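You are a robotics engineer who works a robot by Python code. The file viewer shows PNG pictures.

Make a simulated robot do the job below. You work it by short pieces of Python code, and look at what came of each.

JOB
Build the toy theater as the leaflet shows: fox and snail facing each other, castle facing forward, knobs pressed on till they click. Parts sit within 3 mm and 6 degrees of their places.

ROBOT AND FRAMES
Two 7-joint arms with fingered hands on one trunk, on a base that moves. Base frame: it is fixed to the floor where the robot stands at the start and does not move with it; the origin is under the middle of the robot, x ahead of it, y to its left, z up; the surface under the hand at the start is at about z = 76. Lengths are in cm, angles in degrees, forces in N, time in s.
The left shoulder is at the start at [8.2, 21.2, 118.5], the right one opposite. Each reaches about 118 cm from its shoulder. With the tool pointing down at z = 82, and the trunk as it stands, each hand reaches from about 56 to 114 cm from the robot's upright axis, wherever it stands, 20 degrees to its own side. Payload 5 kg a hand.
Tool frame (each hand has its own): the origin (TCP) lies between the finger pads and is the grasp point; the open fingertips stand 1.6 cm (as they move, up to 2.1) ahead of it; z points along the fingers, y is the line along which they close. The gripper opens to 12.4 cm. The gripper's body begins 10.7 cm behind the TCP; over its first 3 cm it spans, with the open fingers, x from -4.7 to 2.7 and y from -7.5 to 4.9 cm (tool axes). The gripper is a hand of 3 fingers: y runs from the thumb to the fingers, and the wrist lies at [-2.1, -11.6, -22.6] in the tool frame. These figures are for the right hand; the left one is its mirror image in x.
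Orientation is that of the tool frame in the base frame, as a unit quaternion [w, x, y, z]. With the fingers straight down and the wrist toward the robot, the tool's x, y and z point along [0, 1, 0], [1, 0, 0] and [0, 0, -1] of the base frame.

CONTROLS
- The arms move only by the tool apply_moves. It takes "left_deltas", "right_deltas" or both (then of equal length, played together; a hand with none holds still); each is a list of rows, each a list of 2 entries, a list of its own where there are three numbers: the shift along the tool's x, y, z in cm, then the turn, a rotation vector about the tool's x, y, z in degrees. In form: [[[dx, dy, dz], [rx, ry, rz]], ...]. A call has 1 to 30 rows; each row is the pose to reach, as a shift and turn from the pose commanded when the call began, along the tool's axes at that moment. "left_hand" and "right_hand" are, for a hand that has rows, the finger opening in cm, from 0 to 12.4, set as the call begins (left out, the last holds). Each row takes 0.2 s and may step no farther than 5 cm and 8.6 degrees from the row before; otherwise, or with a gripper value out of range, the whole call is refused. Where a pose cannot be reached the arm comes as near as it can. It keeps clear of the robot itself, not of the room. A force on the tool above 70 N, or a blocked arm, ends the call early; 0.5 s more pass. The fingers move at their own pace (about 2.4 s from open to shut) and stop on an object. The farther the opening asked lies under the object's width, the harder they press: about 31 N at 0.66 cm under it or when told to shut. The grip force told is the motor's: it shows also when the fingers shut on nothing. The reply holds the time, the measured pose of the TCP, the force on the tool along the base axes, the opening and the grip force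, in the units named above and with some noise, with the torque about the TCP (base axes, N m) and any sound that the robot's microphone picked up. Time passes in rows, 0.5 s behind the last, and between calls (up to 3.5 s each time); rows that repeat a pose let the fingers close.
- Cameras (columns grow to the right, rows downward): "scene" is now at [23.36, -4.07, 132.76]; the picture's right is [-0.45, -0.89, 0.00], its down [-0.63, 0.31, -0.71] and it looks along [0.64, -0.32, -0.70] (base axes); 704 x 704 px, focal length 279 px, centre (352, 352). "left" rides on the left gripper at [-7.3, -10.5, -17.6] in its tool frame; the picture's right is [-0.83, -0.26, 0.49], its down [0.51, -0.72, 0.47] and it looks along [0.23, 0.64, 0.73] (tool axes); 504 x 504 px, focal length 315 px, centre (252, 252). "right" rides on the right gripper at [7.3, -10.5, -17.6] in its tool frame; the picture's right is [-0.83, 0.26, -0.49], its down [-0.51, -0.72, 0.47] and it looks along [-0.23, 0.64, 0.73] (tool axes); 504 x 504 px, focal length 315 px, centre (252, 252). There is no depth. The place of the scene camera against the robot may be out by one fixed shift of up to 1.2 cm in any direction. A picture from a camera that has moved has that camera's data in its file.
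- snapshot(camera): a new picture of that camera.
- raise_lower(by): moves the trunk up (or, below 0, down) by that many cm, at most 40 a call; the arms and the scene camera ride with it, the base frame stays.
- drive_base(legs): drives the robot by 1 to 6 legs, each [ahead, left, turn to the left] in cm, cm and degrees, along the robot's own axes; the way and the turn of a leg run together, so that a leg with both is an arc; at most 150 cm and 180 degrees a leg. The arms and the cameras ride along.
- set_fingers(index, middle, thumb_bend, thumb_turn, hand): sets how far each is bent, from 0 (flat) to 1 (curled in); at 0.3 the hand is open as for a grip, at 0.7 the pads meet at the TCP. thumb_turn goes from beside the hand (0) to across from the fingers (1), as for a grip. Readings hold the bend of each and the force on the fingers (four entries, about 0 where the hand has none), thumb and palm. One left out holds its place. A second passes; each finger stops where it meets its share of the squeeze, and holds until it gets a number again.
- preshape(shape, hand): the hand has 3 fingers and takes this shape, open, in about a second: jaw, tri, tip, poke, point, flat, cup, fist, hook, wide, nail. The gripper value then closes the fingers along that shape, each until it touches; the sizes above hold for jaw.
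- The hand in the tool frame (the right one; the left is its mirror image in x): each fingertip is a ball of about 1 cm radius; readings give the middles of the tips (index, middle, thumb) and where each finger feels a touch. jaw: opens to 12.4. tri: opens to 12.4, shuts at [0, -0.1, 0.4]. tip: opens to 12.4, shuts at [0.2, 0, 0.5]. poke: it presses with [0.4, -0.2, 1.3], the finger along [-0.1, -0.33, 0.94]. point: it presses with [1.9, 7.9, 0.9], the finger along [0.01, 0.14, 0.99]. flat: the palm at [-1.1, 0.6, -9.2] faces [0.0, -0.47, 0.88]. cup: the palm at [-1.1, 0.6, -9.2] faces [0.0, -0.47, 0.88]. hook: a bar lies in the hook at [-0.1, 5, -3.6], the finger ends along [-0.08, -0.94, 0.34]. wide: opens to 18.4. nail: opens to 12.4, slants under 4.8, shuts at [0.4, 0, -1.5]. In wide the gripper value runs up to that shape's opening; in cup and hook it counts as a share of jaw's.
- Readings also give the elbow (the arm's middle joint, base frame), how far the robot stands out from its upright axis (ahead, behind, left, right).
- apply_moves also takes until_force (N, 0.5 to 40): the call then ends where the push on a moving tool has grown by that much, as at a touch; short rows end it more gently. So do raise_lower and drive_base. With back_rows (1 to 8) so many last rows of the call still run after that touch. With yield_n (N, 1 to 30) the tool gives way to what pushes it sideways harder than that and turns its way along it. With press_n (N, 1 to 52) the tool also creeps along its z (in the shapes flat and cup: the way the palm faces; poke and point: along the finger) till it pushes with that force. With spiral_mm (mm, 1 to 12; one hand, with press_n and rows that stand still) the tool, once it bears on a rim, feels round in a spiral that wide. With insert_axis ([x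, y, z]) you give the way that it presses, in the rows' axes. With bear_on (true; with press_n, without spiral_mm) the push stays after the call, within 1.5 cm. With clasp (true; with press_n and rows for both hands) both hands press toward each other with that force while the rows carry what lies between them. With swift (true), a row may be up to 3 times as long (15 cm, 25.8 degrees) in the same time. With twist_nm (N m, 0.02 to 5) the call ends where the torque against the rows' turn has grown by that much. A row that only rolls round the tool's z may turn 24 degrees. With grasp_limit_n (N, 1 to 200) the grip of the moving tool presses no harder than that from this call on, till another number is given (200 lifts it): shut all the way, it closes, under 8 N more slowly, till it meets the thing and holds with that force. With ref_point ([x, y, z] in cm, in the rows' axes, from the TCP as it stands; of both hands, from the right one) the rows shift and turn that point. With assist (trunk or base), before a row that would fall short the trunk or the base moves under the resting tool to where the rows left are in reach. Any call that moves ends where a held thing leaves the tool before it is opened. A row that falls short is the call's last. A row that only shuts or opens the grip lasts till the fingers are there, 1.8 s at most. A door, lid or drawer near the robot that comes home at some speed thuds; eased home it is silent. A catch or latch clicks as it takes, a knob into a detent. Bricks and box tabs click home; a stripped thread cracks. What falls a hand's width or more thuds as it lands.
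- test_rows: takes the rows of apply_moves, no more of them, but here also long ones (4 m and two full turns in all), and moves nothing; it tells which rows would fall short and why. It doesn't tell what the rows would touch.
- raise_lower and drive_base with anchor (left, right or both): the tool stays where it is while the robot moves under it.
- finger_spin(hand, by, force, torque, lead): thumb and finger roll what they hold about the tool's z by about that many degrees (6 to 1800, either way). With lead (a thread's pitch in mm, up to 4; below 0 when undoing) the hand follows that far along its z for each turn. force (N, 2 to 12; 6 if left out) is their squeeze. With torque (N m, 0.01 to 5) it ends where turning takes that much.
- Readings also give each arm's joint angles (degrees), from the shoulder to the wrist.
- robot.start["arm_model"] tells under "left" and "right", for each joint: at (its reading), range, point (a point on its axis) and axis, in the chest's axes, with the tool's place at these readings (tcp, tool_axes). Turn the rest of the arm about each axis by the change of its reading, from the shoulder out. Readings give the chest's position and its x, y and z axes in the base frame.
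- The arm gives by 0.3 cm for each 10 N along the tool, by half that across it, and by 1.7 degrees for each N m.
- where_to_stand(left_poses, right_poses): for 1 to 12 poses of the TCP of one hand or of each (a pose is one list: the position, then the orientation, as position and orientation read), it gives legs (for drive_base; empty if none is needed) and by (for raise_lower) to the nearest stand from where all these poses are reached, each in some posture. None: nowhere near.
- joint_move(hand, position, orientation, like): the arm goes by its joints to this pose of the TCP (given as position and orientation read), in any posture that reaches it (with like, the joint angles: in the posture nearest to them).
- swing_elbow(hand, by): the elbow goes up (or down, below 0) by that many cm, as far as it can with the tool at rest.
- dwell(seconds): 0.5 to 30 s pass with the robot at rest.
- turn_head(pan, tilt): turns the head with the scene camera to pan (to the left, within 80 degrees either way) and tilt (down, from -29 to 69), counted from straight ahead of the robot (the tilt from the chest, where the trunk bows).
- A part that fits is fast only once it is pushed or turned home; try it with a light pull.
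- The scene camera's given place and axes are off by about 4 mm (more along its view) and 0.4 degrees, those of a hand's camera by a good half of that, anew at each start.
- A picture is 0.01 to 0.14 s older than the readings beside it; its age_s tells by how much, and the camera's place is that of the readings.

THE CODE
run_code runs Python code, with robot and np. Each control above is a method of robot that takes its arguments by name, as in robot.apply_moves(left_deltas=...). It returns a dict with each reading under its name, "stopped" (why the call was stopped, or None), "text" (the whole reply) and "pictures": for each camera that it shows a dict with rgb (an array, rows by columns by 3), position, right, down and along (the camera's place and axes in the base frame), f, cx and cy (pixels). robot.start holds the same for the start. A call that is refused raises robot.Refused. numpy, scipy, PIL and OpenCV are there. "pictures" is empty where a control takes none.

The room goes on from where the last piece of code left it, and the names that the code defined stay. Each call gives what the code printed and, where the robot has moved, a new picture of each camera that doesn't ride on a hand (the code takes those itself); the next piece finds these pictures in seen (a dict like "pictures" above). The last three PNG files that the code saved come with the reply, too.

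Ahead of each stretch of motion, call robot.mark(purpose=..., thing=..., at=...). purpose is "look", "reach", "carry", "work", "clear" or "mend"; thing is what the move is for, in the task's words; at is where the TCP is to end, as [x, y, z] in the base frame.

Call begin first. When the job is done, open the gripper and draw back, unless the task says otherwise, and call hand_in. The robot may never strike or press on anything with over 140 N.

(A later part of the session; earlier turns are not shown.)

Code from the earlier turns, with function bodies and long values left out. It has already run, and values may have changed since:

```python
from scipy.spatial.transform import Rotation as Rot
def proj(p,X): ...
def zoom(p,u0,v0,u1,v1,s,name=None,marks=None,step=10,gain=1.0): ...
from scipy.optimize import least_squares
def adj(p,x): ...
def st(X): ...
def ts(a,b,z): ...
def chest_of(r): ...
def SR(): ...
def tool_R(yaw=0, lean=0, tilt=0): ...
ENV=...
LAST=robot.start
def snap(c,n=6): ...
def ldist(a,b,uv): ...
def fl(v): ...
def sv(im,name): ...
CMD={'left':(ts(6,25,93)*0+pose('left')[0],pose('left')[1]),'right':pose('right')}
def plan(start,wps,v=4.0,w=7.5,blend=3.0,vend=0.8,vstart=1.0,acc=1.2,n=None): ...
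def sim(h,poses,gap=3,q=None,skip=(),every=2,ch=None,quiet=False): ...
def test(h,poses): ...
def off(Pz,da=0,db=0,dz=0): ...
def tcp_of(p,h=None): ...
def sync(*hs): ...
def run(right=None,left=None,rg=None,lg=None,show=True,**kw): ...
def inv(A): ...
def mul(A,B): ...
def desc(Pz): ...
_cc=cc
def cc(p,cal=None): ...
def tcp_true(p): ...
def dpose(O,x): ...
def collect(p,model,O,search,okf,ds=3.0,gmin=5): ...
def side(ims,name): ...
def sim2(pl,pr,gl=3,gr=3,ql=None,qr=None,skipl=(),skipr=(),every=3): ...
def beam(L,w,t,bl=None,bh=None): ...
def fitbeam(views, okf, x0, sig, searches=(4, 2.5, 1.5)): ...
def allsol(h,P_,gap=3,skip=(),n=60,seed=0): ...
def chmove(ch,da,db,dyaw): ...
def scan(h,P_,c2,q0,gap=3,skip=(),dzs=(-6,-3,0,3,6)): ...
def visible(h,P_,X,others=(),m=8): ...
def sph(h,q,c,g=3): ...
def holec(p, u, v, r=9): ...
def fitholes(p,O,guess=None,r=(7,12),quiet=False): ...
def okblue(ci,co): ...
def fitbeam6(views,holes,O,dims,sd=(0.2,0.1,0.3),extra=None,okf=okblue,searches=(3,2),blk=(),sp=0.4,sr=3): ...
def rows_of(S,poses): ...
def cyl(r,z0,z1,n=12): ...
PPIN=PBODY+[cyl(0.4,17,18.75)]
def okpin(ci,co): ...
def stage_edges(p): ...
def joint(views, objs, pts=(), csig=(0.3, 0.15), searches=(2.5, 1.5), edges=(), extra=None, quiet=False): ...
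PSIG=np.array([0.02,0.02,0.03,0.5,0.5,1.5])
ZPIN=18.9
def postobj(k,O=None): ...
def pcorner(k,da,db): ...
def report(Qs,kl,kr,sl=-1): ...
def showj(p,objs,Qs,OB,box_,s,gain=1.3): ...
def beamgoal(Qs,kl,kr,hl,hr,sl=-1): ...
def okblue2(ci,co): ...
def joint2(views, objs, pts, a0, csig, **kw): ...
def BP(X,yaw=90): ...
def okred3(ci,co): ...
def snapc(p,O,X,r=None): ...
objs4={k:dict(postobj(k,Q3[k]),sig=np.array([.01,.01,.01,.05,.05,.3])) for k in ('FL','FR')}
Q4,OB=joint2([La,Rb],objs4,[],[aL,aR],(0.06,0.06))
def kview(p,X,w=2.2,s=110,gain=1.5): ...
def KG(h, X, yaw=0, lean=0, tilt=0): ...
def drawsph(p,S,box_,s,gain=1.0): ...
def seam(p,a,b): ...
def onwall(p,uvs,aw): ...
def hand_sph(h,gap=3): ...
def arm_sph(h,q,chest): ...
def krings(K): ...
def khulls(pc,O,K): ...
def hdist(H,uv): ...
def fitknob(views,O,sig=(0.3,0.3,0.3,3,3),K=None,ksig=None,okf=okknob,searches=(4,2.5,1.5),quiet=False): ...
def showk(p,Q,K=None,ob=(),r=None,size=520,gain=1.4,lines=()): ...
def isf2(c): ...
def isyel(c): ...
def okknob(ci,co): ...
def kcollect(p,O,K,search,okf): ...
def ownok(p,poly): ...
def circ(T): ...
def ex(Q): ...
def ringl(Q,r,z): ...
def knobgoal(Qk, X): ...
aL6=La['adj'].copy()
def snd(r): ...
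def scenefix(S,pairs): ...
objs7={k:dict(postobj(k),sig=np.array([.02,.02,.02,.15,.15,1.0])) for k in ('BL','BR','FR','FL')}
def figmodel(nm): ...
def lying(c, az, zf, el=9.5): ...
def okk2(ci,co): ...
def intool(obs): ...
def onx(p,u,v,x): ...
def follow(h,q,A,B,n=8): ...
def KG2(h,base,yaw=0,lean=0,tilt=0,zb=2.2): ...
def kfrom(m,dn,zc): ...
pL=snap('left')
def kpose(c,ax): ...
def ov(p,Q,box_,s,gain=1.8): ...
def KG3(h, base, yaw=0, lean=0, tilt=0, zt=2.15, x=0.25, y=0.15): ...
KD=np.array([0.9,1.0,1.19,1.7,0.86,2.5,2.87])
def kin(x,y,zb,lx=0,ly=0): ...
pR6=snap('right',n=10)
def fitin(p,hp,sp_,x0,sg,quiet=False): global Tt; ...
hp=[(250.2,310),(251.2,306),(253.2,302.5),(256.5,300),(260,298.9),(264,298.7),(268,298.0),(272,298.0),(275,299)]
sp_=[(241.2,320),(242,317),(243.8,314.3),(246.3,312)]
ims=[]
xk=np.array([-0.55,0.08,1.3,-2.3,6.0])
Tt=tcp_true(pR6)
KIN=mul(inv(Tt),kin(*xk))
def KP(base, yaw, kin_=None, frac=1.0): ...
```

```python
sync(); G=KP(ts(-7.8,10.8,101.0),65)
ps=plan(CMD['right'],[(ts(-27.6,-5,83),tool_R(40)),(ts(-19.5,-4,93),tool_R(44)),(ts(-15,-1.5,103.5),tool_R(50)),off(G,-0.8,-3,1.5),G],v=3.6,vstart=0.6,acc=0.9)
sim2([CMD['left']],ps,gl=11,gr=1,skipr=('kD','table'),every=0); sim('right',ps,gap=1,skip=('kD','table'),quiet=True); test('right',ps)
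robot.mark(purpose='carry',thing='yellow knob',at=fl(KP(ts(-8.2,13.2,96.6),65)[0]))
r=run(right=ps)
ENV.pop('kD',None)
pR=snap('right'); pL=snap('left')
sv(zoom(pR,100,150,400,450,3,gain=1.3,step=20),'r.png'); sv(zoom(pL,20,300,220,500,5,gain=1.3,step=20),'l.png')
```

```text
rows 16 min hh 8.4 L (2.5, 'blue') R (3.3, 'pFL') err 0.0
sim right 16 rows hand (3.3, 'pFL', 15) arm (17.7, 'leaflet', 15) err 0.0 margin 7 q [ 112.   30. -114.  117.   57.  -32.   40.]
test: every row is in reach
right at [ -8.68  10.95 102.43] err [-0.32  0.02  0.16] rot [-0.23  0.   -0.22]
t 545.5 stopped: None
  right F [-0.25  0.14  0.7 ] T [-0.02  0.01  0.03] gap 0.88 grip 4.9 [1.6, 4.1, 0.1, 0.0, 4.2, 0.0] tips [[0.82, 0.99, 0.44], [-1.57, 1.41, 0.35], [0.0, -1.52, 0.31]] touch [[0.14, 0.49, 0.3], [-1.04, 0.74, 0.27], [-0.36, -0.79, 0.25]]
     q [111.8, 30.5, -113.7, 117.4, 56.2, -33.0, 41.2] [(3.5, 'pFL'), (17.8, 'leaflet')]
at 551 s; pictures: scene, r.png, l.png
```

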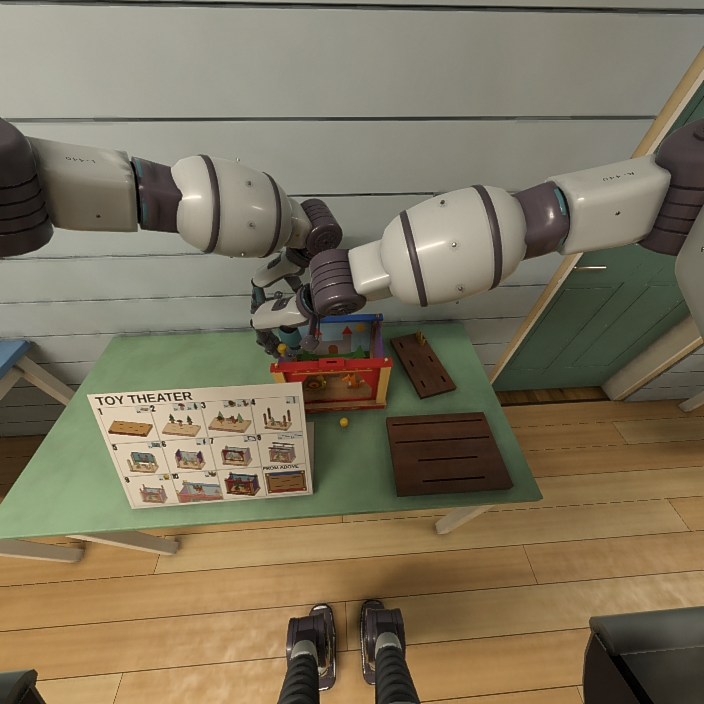

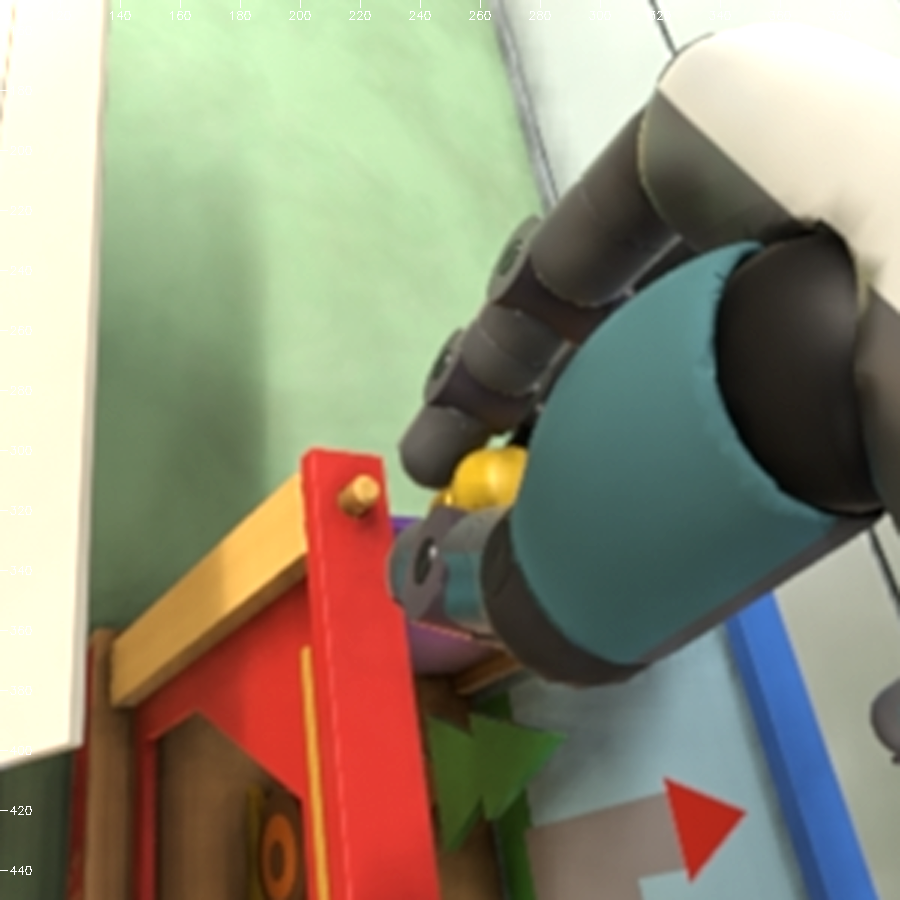

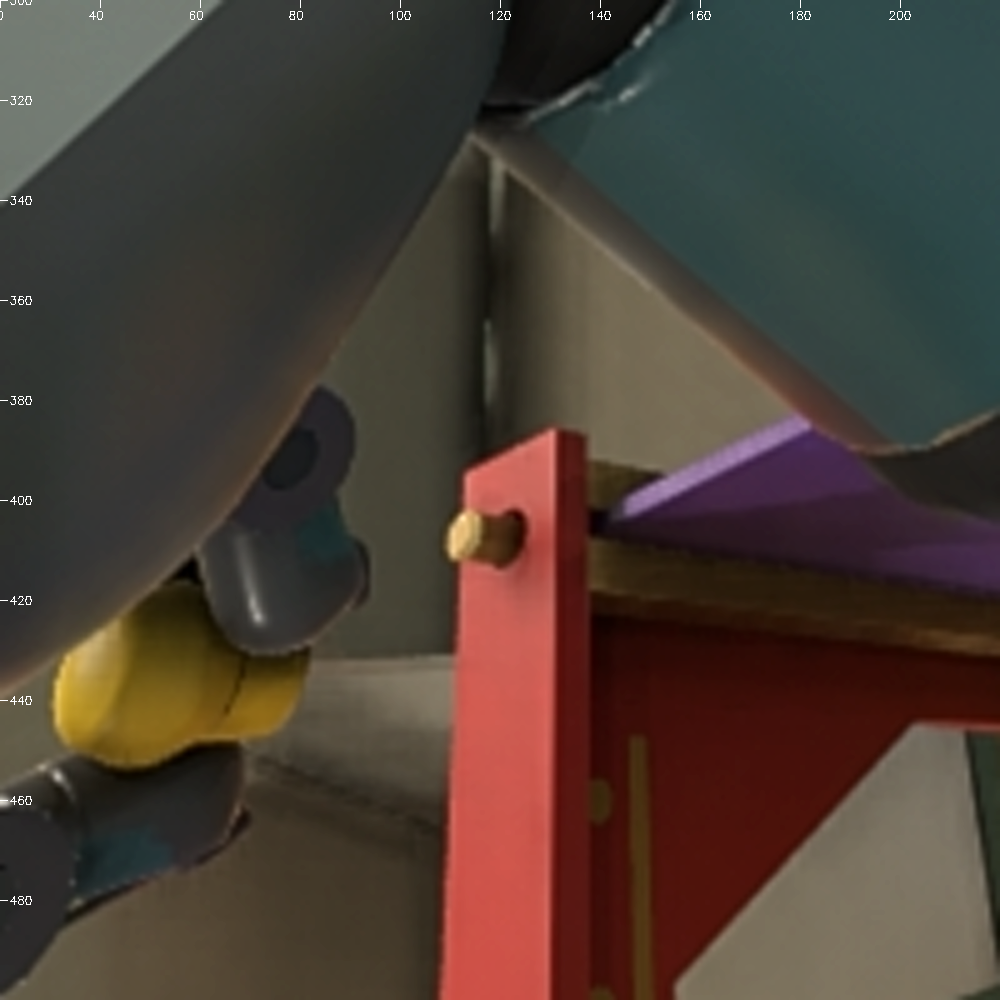

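```python
print({k:{kk:(vv if kk in('sig',) else (desc(vv) if kk=='O' else getattr(vv,'__name__',type(vv)))) for kk,vv in v.items()} for k,v in objs7.items()})
print({k:{kk:(vv if kk in('sig',) else (desc(vv) if kk=='O' else getattr(vv,'__name__',type(vv)))) for kk,vv in v.items()} for k,v in objs4.items()})
print({k:desc(v) for k,v in Q4.items()}); print(PSIG,ZPIN,len(PPIN))
```

```text
{'BL': {'m': <class 'list'>, 'O': (array([ 8.2 , 13.2 , 78.68]), array([  0.,   0., -90.])), 'ok': 'okpin', 'sig': array([0.02, 0.02, 0.02, 0.15, 0.15, 1.  ])}, 'BR': {'m': <class 'list'>, 'O': (array([  8.2 , -13.2 ,  78.68]), array([  0.,   0., 180.])), 'ok': 'okpin', 'sig': array([0.02, 0.02, 0.02, 0.15, 0.15, 1.  ])}, 'FR': {'m': <class 'list'>, 'O': (array([ -8.2 , -13.2 ,  78.68]), array([ 0.,  0., 90.])), 'ok': 'okpin', 'sig': array([0.02, 0.02, 0.02, 0.15, 0.15, 1.  ])}, 'FL': {'m': <class 'list'>, 'O': (array([-8.2 , 13.2 , 78.68]), array([0., 0., 0.])), 'ok': 'okpin', 'sig': array([0.02, 0.02, 0.02, 0.15, 0.15, 1.  ])}, 'beam': {'m': <class 'list'>, 'O': (array([ 8.2 , -0.  , 95.68]), array([ 0.,  0., 90.])), 'ok': 'okblue2', 'sig': array([0.06, 0.06, 0.01, 0.1 , 0.02, 0.1 ])}, 'red': {'m': <class 'list'>, 'O': (array([-8.2 , -0.  , 95.68]), array([ 0.,  0., 90.])), 'ok': 'okred3', 'sig': array([0.06, 0.06, 0.01, 0.1 , 0.02, 0.1 ])}}
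{'FL': {'m': <class 'list'>, 'O': (array([-8.2 , 13.2 , 78.68]), array([-0.15,  0.07,  0.23])), 'ok': 'okpin', 'sig': array([0.01, 0.01, 0.01, 0.05, 0.05, 0.3 ])}, 'FR': {'m': <class 'list'>, 'O': (array([ -8.2 , -13.2 ,  78.68]), array([ 0.04,  0.03, 89.15])), 'ok': 'okpin', 'sig': array([0.01, 0.01, 0.01, 0.05, 0.05, 0.3 ])}, 'beam': {'m': <class 'list'>, 'O': (array([-8.12,  0.14, 97.61]), array([ 0.07,  0.  , 89.93])), 'ok': 'okred3', 'sig': array([0.15, 0.15, 0.15, 0.7 , 0.5 , 0.7 ])}}
{'FL': (array([-8.2 , 13.2 , 78.68]), array([-0.13,  0.06,  0.26])), 'FR': (array([ -8.2 , -13.19,  78.68]), array([ 0.02,  0.04, 89.05])), 'beam': (array([-8.14,  0.04, 97.73]), array([ 0.15,  0.2 , 89.84]))}
[0.02 0.02 0.03 0.5  0.5  1.5 ] 18.9 2
at 551 s; pictures: none, as the robot has not moved
```

```python
side([zoom(pR,200,295,240,335,16,gain=1.2,step=5),zoom(pL,100,385,140,425,16,gain=1.5,step=5)],'z.png')
objs8={'FL':objs7['FL'],'BL':objs7['BL'],'beam':objs7['beam'],'red':objs7['red']}
Q8,OB=joint2([pR,pL],objs8,[],[np.zeros(6),aL6],csig=(0.3,0.15),searches=(4,2.5,1.5))
side([showj(pR,objs8,Q8,OB,np.array((170,280,350,460)),5),showj(pL,objs8,Q8,OB,np.array((100,300,304,504)),4)],'j.png')
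```

```text
edges [('r', 'FL', 15), ('r', 'beam', 7), ('r', 'red', 129), ('l', 'FL', 2), ('l', 'BL', 21), ('l', 'beam', 27), ('l', 'red', 33)]
pts 
right adj [ 0.25  0.25 -0.62] [ 0.08 -0.26  0.11]
left adj [-0.21 -0.04 -0.04] [ 0.09 -0.17  0.12]
at 551 s; pictures: z.png, j.png
```

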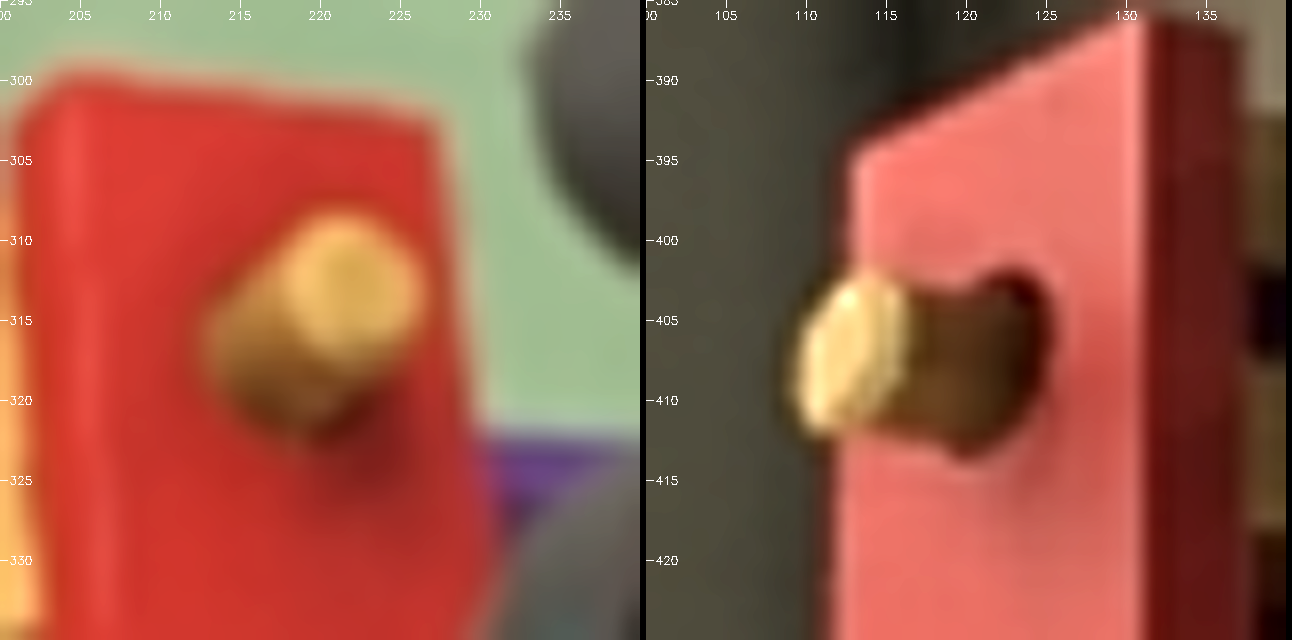

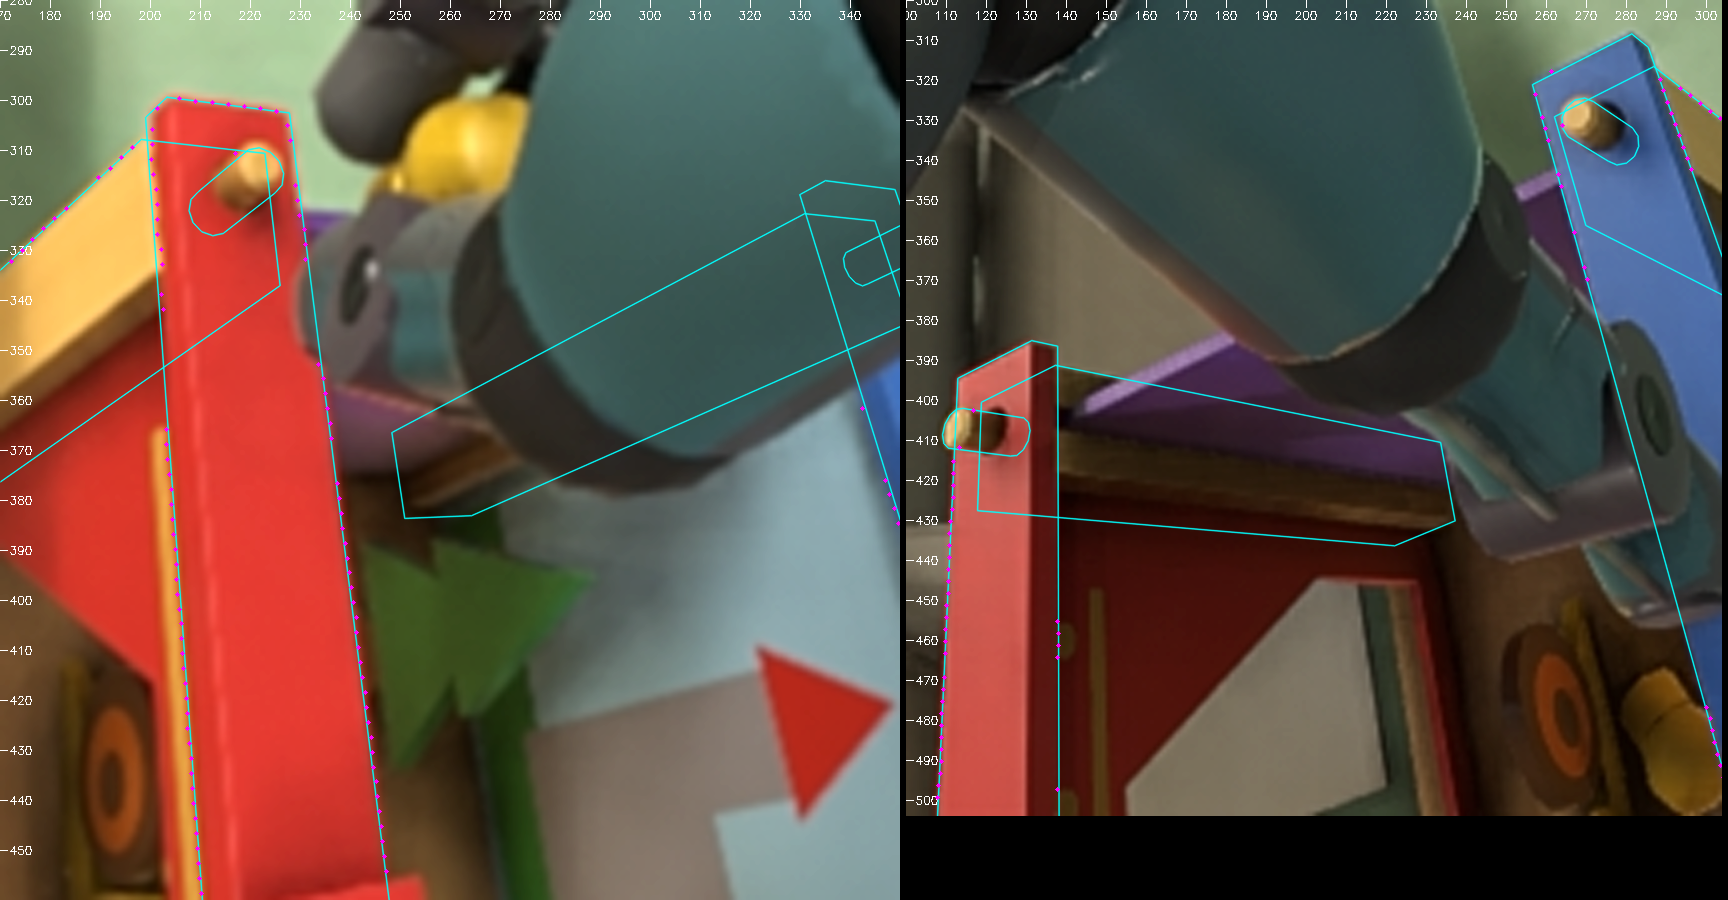

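```python
def kinT(x):
    z=np.array([np.tan(np.radians(x[3])),np.tan(np.radians(x[4])),-1]); z/=np.linalg.norm(z); xx=np.cross([0,1,0],z); xx/=np.linalg.norm(xx)
    return (np.array([x[0],x[1],0.42])-z*(x[2]-0.42),np.stack([xx,np.cross(z,xx),z],1))
def kjoint(views,objs,pts,a0,csig,xk0,ksig,kviews,man=(),searches=(2.5,1.5),okf=None,quiet=False,x0=None):
    # views[0] rides on the hand that holds the knob; man: (view,part,points)
    okf=okf or okknob; names=list(objs); nv=len(views); base=[_cc(p,None) for p in views]; T0=tcp_of({k:v for k,v in views[0].items() if k!='adj'})
    Tc=T0
    prior=np.r_[np.concatenate(a0),np.zeros(6*len(names)),xk0]; x=prior.copy()
    if x0 is not None: x[:6*nv]=np.concatenate(x0)
    sig=np.r_[np.concatenate([np.repeat(c,3) for c in csig]),np.concatenate([objs[k]['sig'] for k in names]),ksig]
    def Q(x,k): j=6*nv+6*names.index(k); return dpose(objs[k]['O'],x[j:j+6])
    def TT_(x):
        Rm=Rot.from_rotvec(np.radians(x[3:6])).as_matrix(); c=np.array(base[0]['position']); return (c+x[:3]+Rm@(T0[0]-c),Rm@T0[1])
    def QK(x): return mul(TT_(x),kinT(x[-5:]))
    ix=lambda p:[id(v) for v in views].index(id(p))
    for s in searches:
        G=[]; OB=[]; KO=[]
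        for i,p in enumerate(views):
            p['adj']=x[6*i:6*i+6].copy()
            for k in names:
                o=objs[k]
                if o['m'] is None or (o['O'][0]-base[i]['position'])@base[i]['along']<5: continue
                ob=collect(p,o['m'],Q(x,k),s,o['ok']); OB+=ob
                if ob: G.append((i,k,np.array([o[1] for o in ob]),np.array([o[2] for o in ob]),np.array([o[3] for o in ob]),np.array([o[4] for o in ob])))
        for p in kviews: KO+=kcollect(p,QK(x),KD,s+1,okf)
        for p,j,P_ in man: KO+=[(p,j,np.array(u,float),1.0) for u in P_]
        KGp=[(i,j,np.array([o[2] for o in KO if o[0] is views[i] and o[1]==j])) for i in range(nv) for j in (0,1)]; KGp=[g for g in KGp if len(g[2])]
        rob=lambda v: np.sign(v)*np.sqrt(2*np.log1p(v*v/2))
        def res(x):
            pcs=[adj(base[i],x[6*i:6*i+6]) for i in range(nv)]; Qs={k:Q(x,k) for k in names}; r=[]; Qk=QK(x)
            rp=[(proj(pcs[ix(p)],Qs[k][0]+Qs[k][1]@np.array(X,float))-uv)/sd for p,k,X,uv,sd in pts]
            for i,k,A,B,uv,w in G: r.append(rob(ldist(proj(pcs[i],Qs[k][0]+A@Qs[k][1].T),proj(pcs[i],Qs[k][0]+B@Qs[k][1].T),uv)*w/0.9))
            Hs={i:khulls(pcs[i],Qk,KD) for i in set(g[0] for g in KGp)}
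            for i,j,P_ in KGp: r.append(rob(hdist(Hs[i][j],P_)/0.6))
            return np.concatenate(rp+r+[(x-prior)/sig])
        h=np.minimum(sig*0.3,np.r_[np.tile([0.02,0.02,0.02,0.04,0.04,0.04],nv+len(names)),0.02,0.02,0.02,0.7,0.7]); n=len(x)
        jac=lambda x: np.stack([(res(x+h[i]*np.eye(n)[i])-res(x-h[i]*np.eye(n)[i]))/(2*h[i]) for i in range(n)],1)
        so=least_squares(res,x,jac=jac,x_scale=sig,max_nfev=15); x=so.x
    for i,p in enumerate(views): p['adj']=x[6*i:6*i+6].copy()
    Qs={k:Q(x,k) for k in names}; Qk=QK(x)
    if not quiet:
        print('edges',[(views[g[0]]['cam'][0],g[1],len(g[4])) for g in G],'knob',[(views[g[0]]['cam'][0],g[1],len(g[2])) for g in KGp])
        if pts: print('pts',np.round(so.fun[:2*len(pts)].reshape(-1,2)*np.array([p[4] for p in pts])[:,None],1).tolist())
        for p in views: print(p['cam'],'adj',SR().T@p['adj'][:3],SR().T@p['adj'][3:])
        print('in hand',x[-5:],'sd',np.sqrt(np.diag(np.linalg.inv(so.jac.T@so.jac)))[-5:],'\nknob base',st(Qk[0]),'lean',np.degrees(SR().T@Qk[1][:,2])[:2].round(1),'TCP',st(TT_(x)[0]))
    return Qs,OB,Qk,KO,x[-5:],TT_(x)
pts8=[(pR,'FL',(0,0,ZPIN),np.array([222.0,312.8]),0.4),(pL,'FL',(0,0,ZPIN),np.array([112.9,407.0]),0.4)]
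print(circ(LAST['right_touch']))
xs=[pR['adj'].copy(),pL['adj'].copy()]
Q8,OB,Qk,KO,xk2,TRt=kjoint([pR,pL],objs8,pts8,[np.zeros(6),aL6],[(0.3,0.15),(0.2,0.15)],np.array([-0.6,0.03,1.3,-2.3,6]),[0.07,0.07,0.3,6,6],[pL],man=[(pR,1,hp),(pR,0,sp_)],searches=(4,2.5,1.5),x0=xs)
print('pin',st(Q8['FL'][0]+Q8['FL'][1]@[0,0,ZPIN]))
side([showk(pL,Qk,ob=KO,size=700),showk(pR,Qk,ob=KO,size=700)],'z.png')
side([showj(pR,objs8,Q8,OB,np.array((170,280,350,460)),5),showj(pL,objs8,Q8,OB,np.array((100,300,304,504)),4)],'j.png')
```

```text
(array([-0.57,  0.03]), np.float64(0.8484853872898744))
edges [('r', 'FL', 19), ('r', 'beam', 7), ('r', 'red', 130), ('l', 'FL', 1), ('l', 'BL', 20), ('l', 'beam', 24), ('l', 'red', 31)] knob [('r', 0, 4), ('r', 1, 9), ('l', 0, 3), ('l', 1, 3)]
pts [[1.1, -0.1], [-0.9, 0.2]]
right adj [ 0.24  0.17 -0.52] [ 0.12 -0.09  0.04]
left adj [0.   0.08 0.05] [ 0.01 -0.    0.09]
in hand [-0.55  0.12  1.4  -2.93  7.84] sd [0.03 0.05 0.06 1.38 2.31] 
knob base [ -7.87  11.03 100.57] lean [1.3 1.5] TCP [ -8.42  11.15 101.93]
pin [-8.2  13.23 97.54]
at 551 s; pictures: z.png, j.png
```

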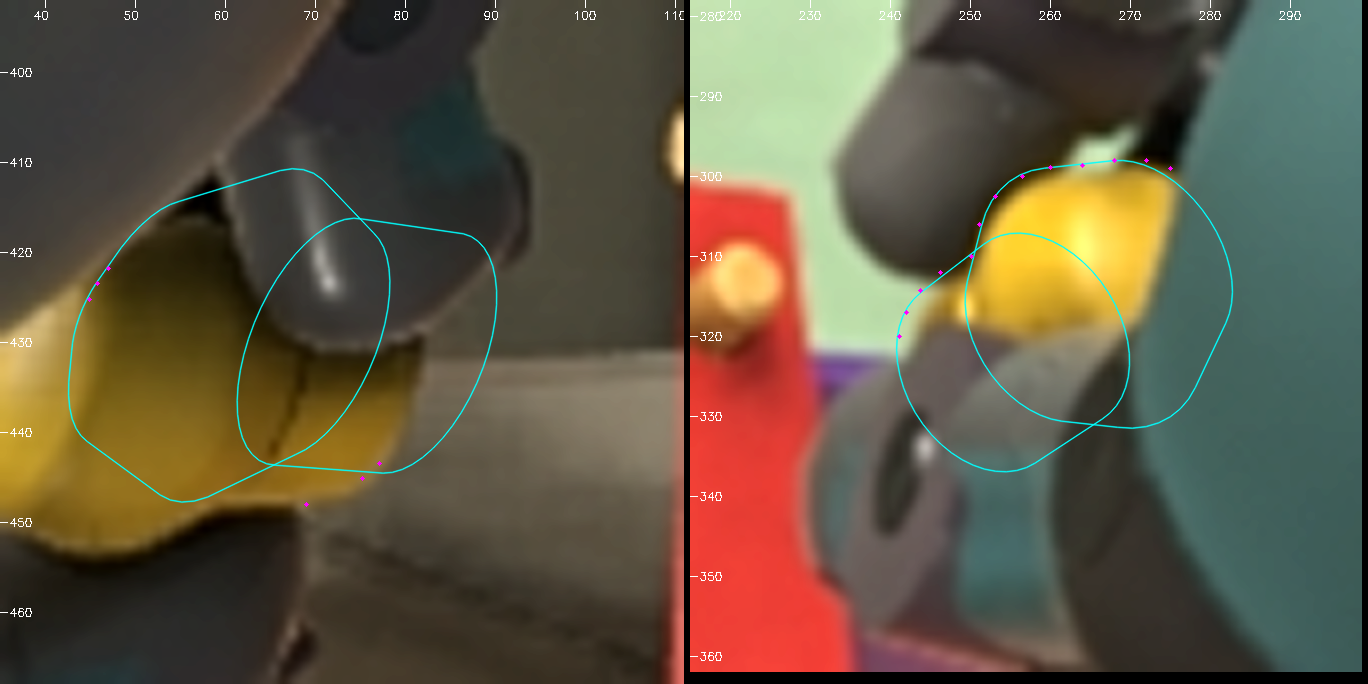

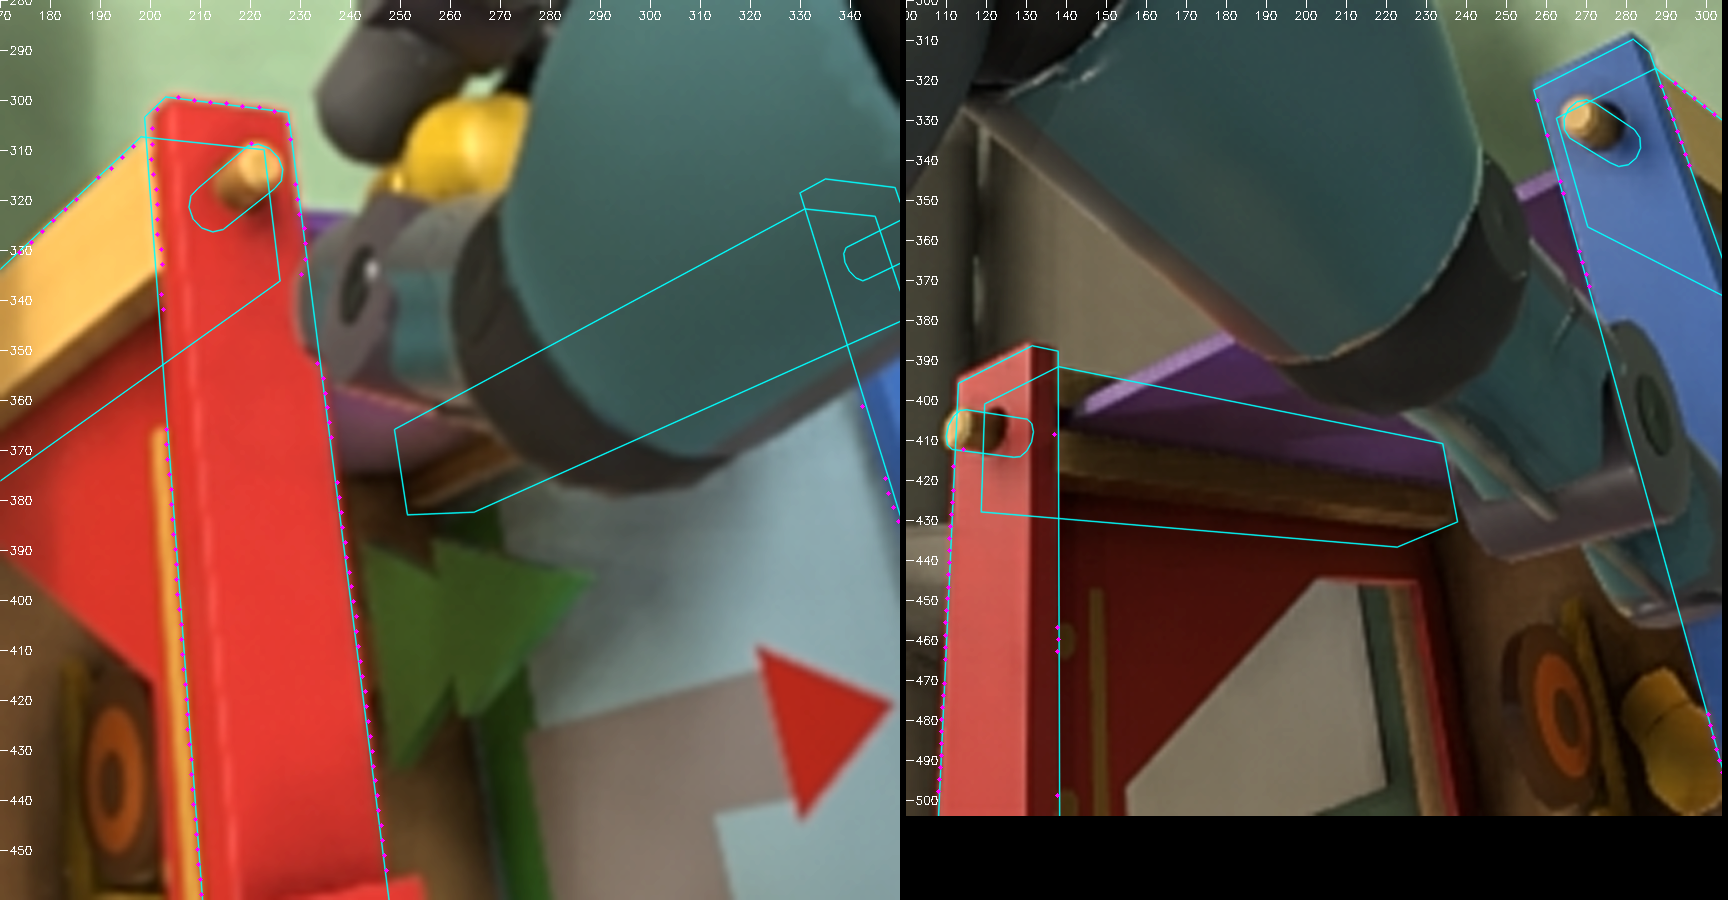

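```python
pcR=cc(pR); ray_=(Qk[0]-pcR['position']); ray_/=np.linalg.norm(ray_)
best=[]
for d in np.arange(0.4,1.6,0.2):
    Qt=(Qk[0]-ray_*d,Qk[1]); best.append(showk(pL,Qt,size=300))
side(best,'z.png')
side([zoom(pL,25,405,90,460,14,gain=1.7,step=5),zoom(pR,232,288,284,330,14,gain=1.2,step=5)],'j.png')
```

```text
at 551 s; pictures: z.png, j.png
```

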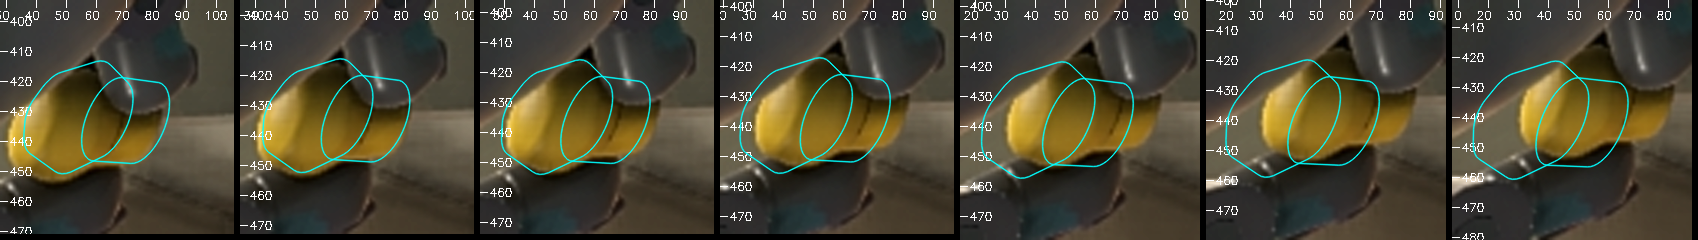

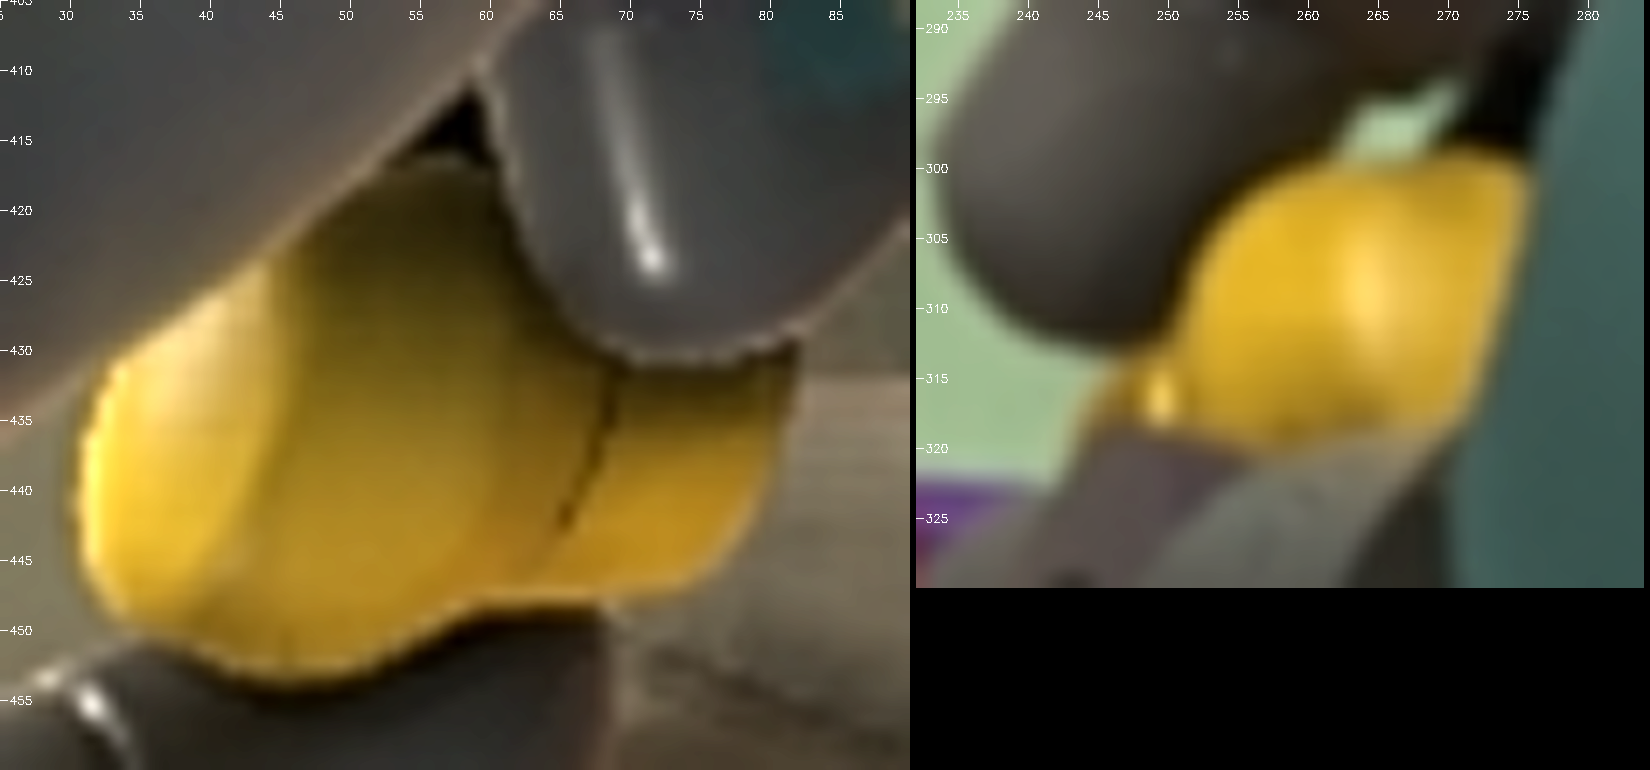

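```python
hpL=[(31.5,434),(30.5,440),(31,445),(33.5,449.3),(38,451.8),(42,453.3),(46,453.8),(50,453.2),(54,451.3),(58,449.2),(53,417.2),(57,416.2)]
spL=[(62,448.6),(68,448.2),(73,447.3),(76.5,445),(79,441),(81,435.5),(82.2,430.5)]
hp=[(250.7,310),(251.7,306),(253.7,302.7),(257,300.3),(261,299.3),(265,299.4),(270,298.5),(274,298.8)]; sp_=[(242.6,320),(243.6,317),(246,314)]
xs=[pR['adj'].copy(),pL['adj'].copy()]; xs[0][:3]-=ray_*0.6
Q8,OB,Qk,KO,xk2,TRt=kjoint([pR,pL],objs8,pts8,[np.zeros(6),aL6],[(0.3,0.15),(0.2,0.15)],np.array([-0.6,0.03,1.3,-2.3,6]),[0.07,0.07,0.2,6,6],[],man=[(pR,1,hp),(pR,0,sp_),(pL,1,hpL),(pL,0,spL)],searches=(2.5,1.5),x0=xs)
print('pin',st(Q8['FL'][0]+Q8['FL'][1]@[0,0,ZPIN]))
side([showk(pL,Qk,ob=KO,size=700),showk(pR,Qk,ob=KO,size=700)],'z.png')
side([showj(pR,objs8,Q8,OB,np.array((170,280,350,460)),5),showj(pL,objs8,Q8,OB,np.array((100,300,304,504)),4)],'j.png')
```

```text
edges [('r', 'FL', 18), ('r', 'beam', 7), ('r', 'red', 133), ('l', 'FL', 2), ('l', 'BL', 21), ('l', 'beam', 26), ('l', 'red', 31)] knob [('r', 0, 3), ('r', 1, 8), ('l', 0, 7), ('l', 1, 12)]
pts [[1.1, -0.3], [-0.9, 0.3]]
right adj [ 0.17  0.04 -0.31] [0.14 0.   0.06]
left adj [-0.01  0.13  0.01] [0.   0.02 0.12]
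in hand [-0.53 -0.04  1.06  1.54  0.46] sd [0.03 0.04 0.06 1.14 1.15] 
knob base [ -7.97  10.85 101.09] lean [-5.8 -3.3] TCP [ -8.52  11.04 102.13]
pin [-8.19 13.23 97.54]
at 551 s; pictures: z.png, j.png
```

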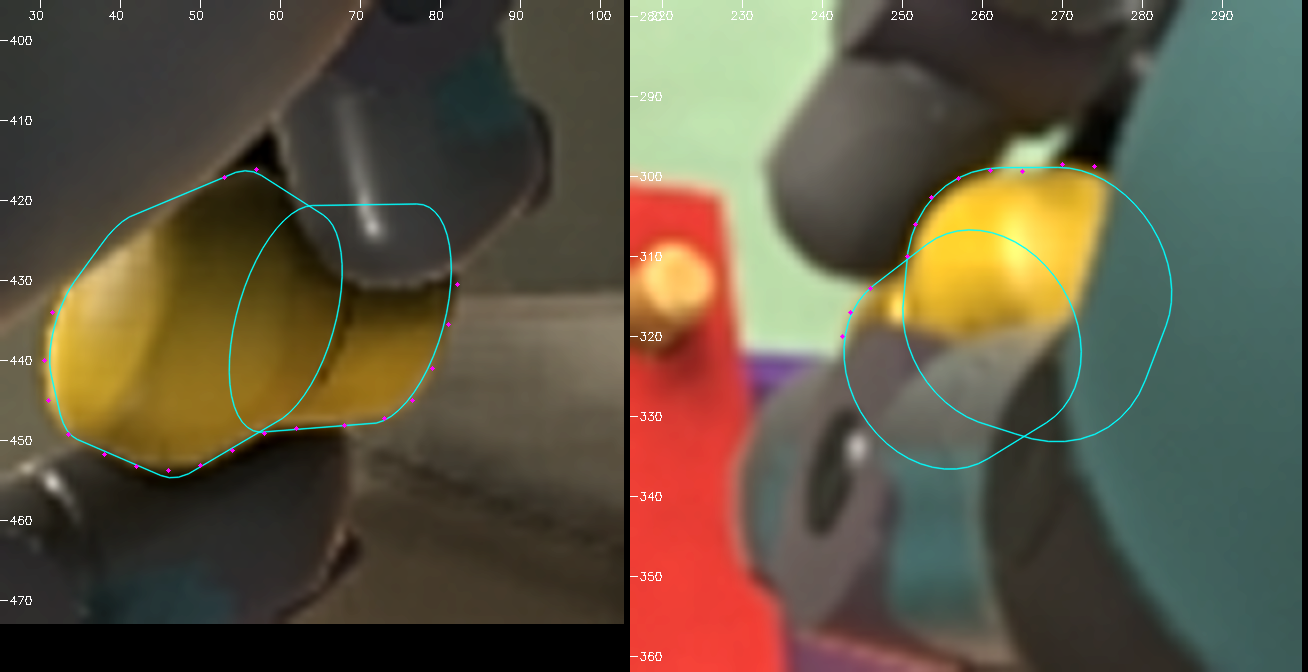

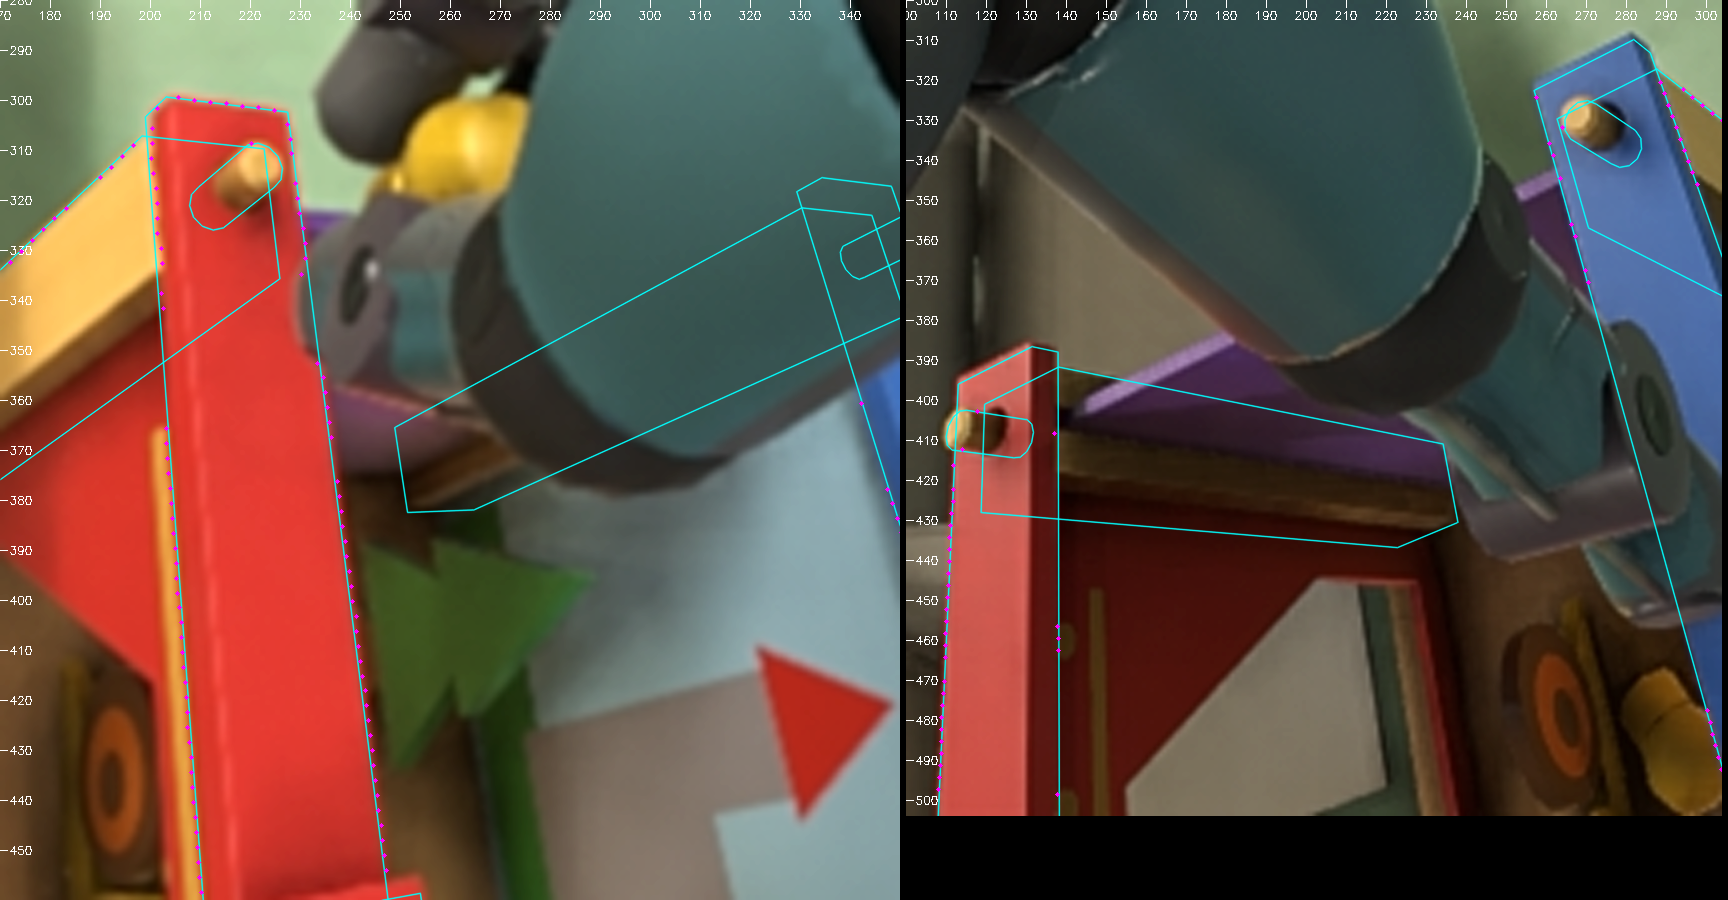

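```python
xk=xk2.copy(); xk[3:]=[0.8,1.5]; KIN=kinT(xk); CMD['right']=TRt
G=KP(ts(-8.19,13.23,98.25),65)
ps=plan(CMD['right'],[off(G,0,-0.2,1.6),G],v=1.4,vstart=0.5,vend=0.3,acc=0.5,blend=1.0); ps+=[G]
sim2([CMD['left']],ps,gl=11,gr=1,skipr=('table',),every=0)
r=run(right=ps,until_force=2.0)
pR1=pR; pL1=pL; pR=snap('right'); pL=snap('left')
side([zoom(pL,60,370,150,450,10,gain=1.7,step=5),zoom(pR,212,278,294,358,10,gain=1.2,step=5)],'j.png')
```

```text
rows 6 min hh 5.5 L (2.5, 'blue') R (0.2, 'pFL') err 0.01
right at [-8.75 13.4  99.6 ] err [-0.1  -0.07  0.27] rot [ 0.22 -0.11  0.2 ]
t 554.6 stopped: None
  right F [-0.28  0.23 -0.1 ] T [ 0.02 -0.   -0.01] gap 0.88 grip 5.6 [1.6, 4.2, 0.0, 0.0, 4.2, 0.0] tips [[0.82, 0.99, 0.44], [-1.57, 1.41, 0.35], [0.0, -1.52, 0.31]] touch [[0.2, 0.51, 0.33], [-1.16, 0.81, 0.31], [-0.32, -0.85, 0.25]]
     q [112.1, 25.1, -115.9, 112.7, 63.8, -31.9, 38.3] [(0.4, 'pFL'), (15.4, 'leaflet')]
at 560 s; pictures: scene, j.png
```

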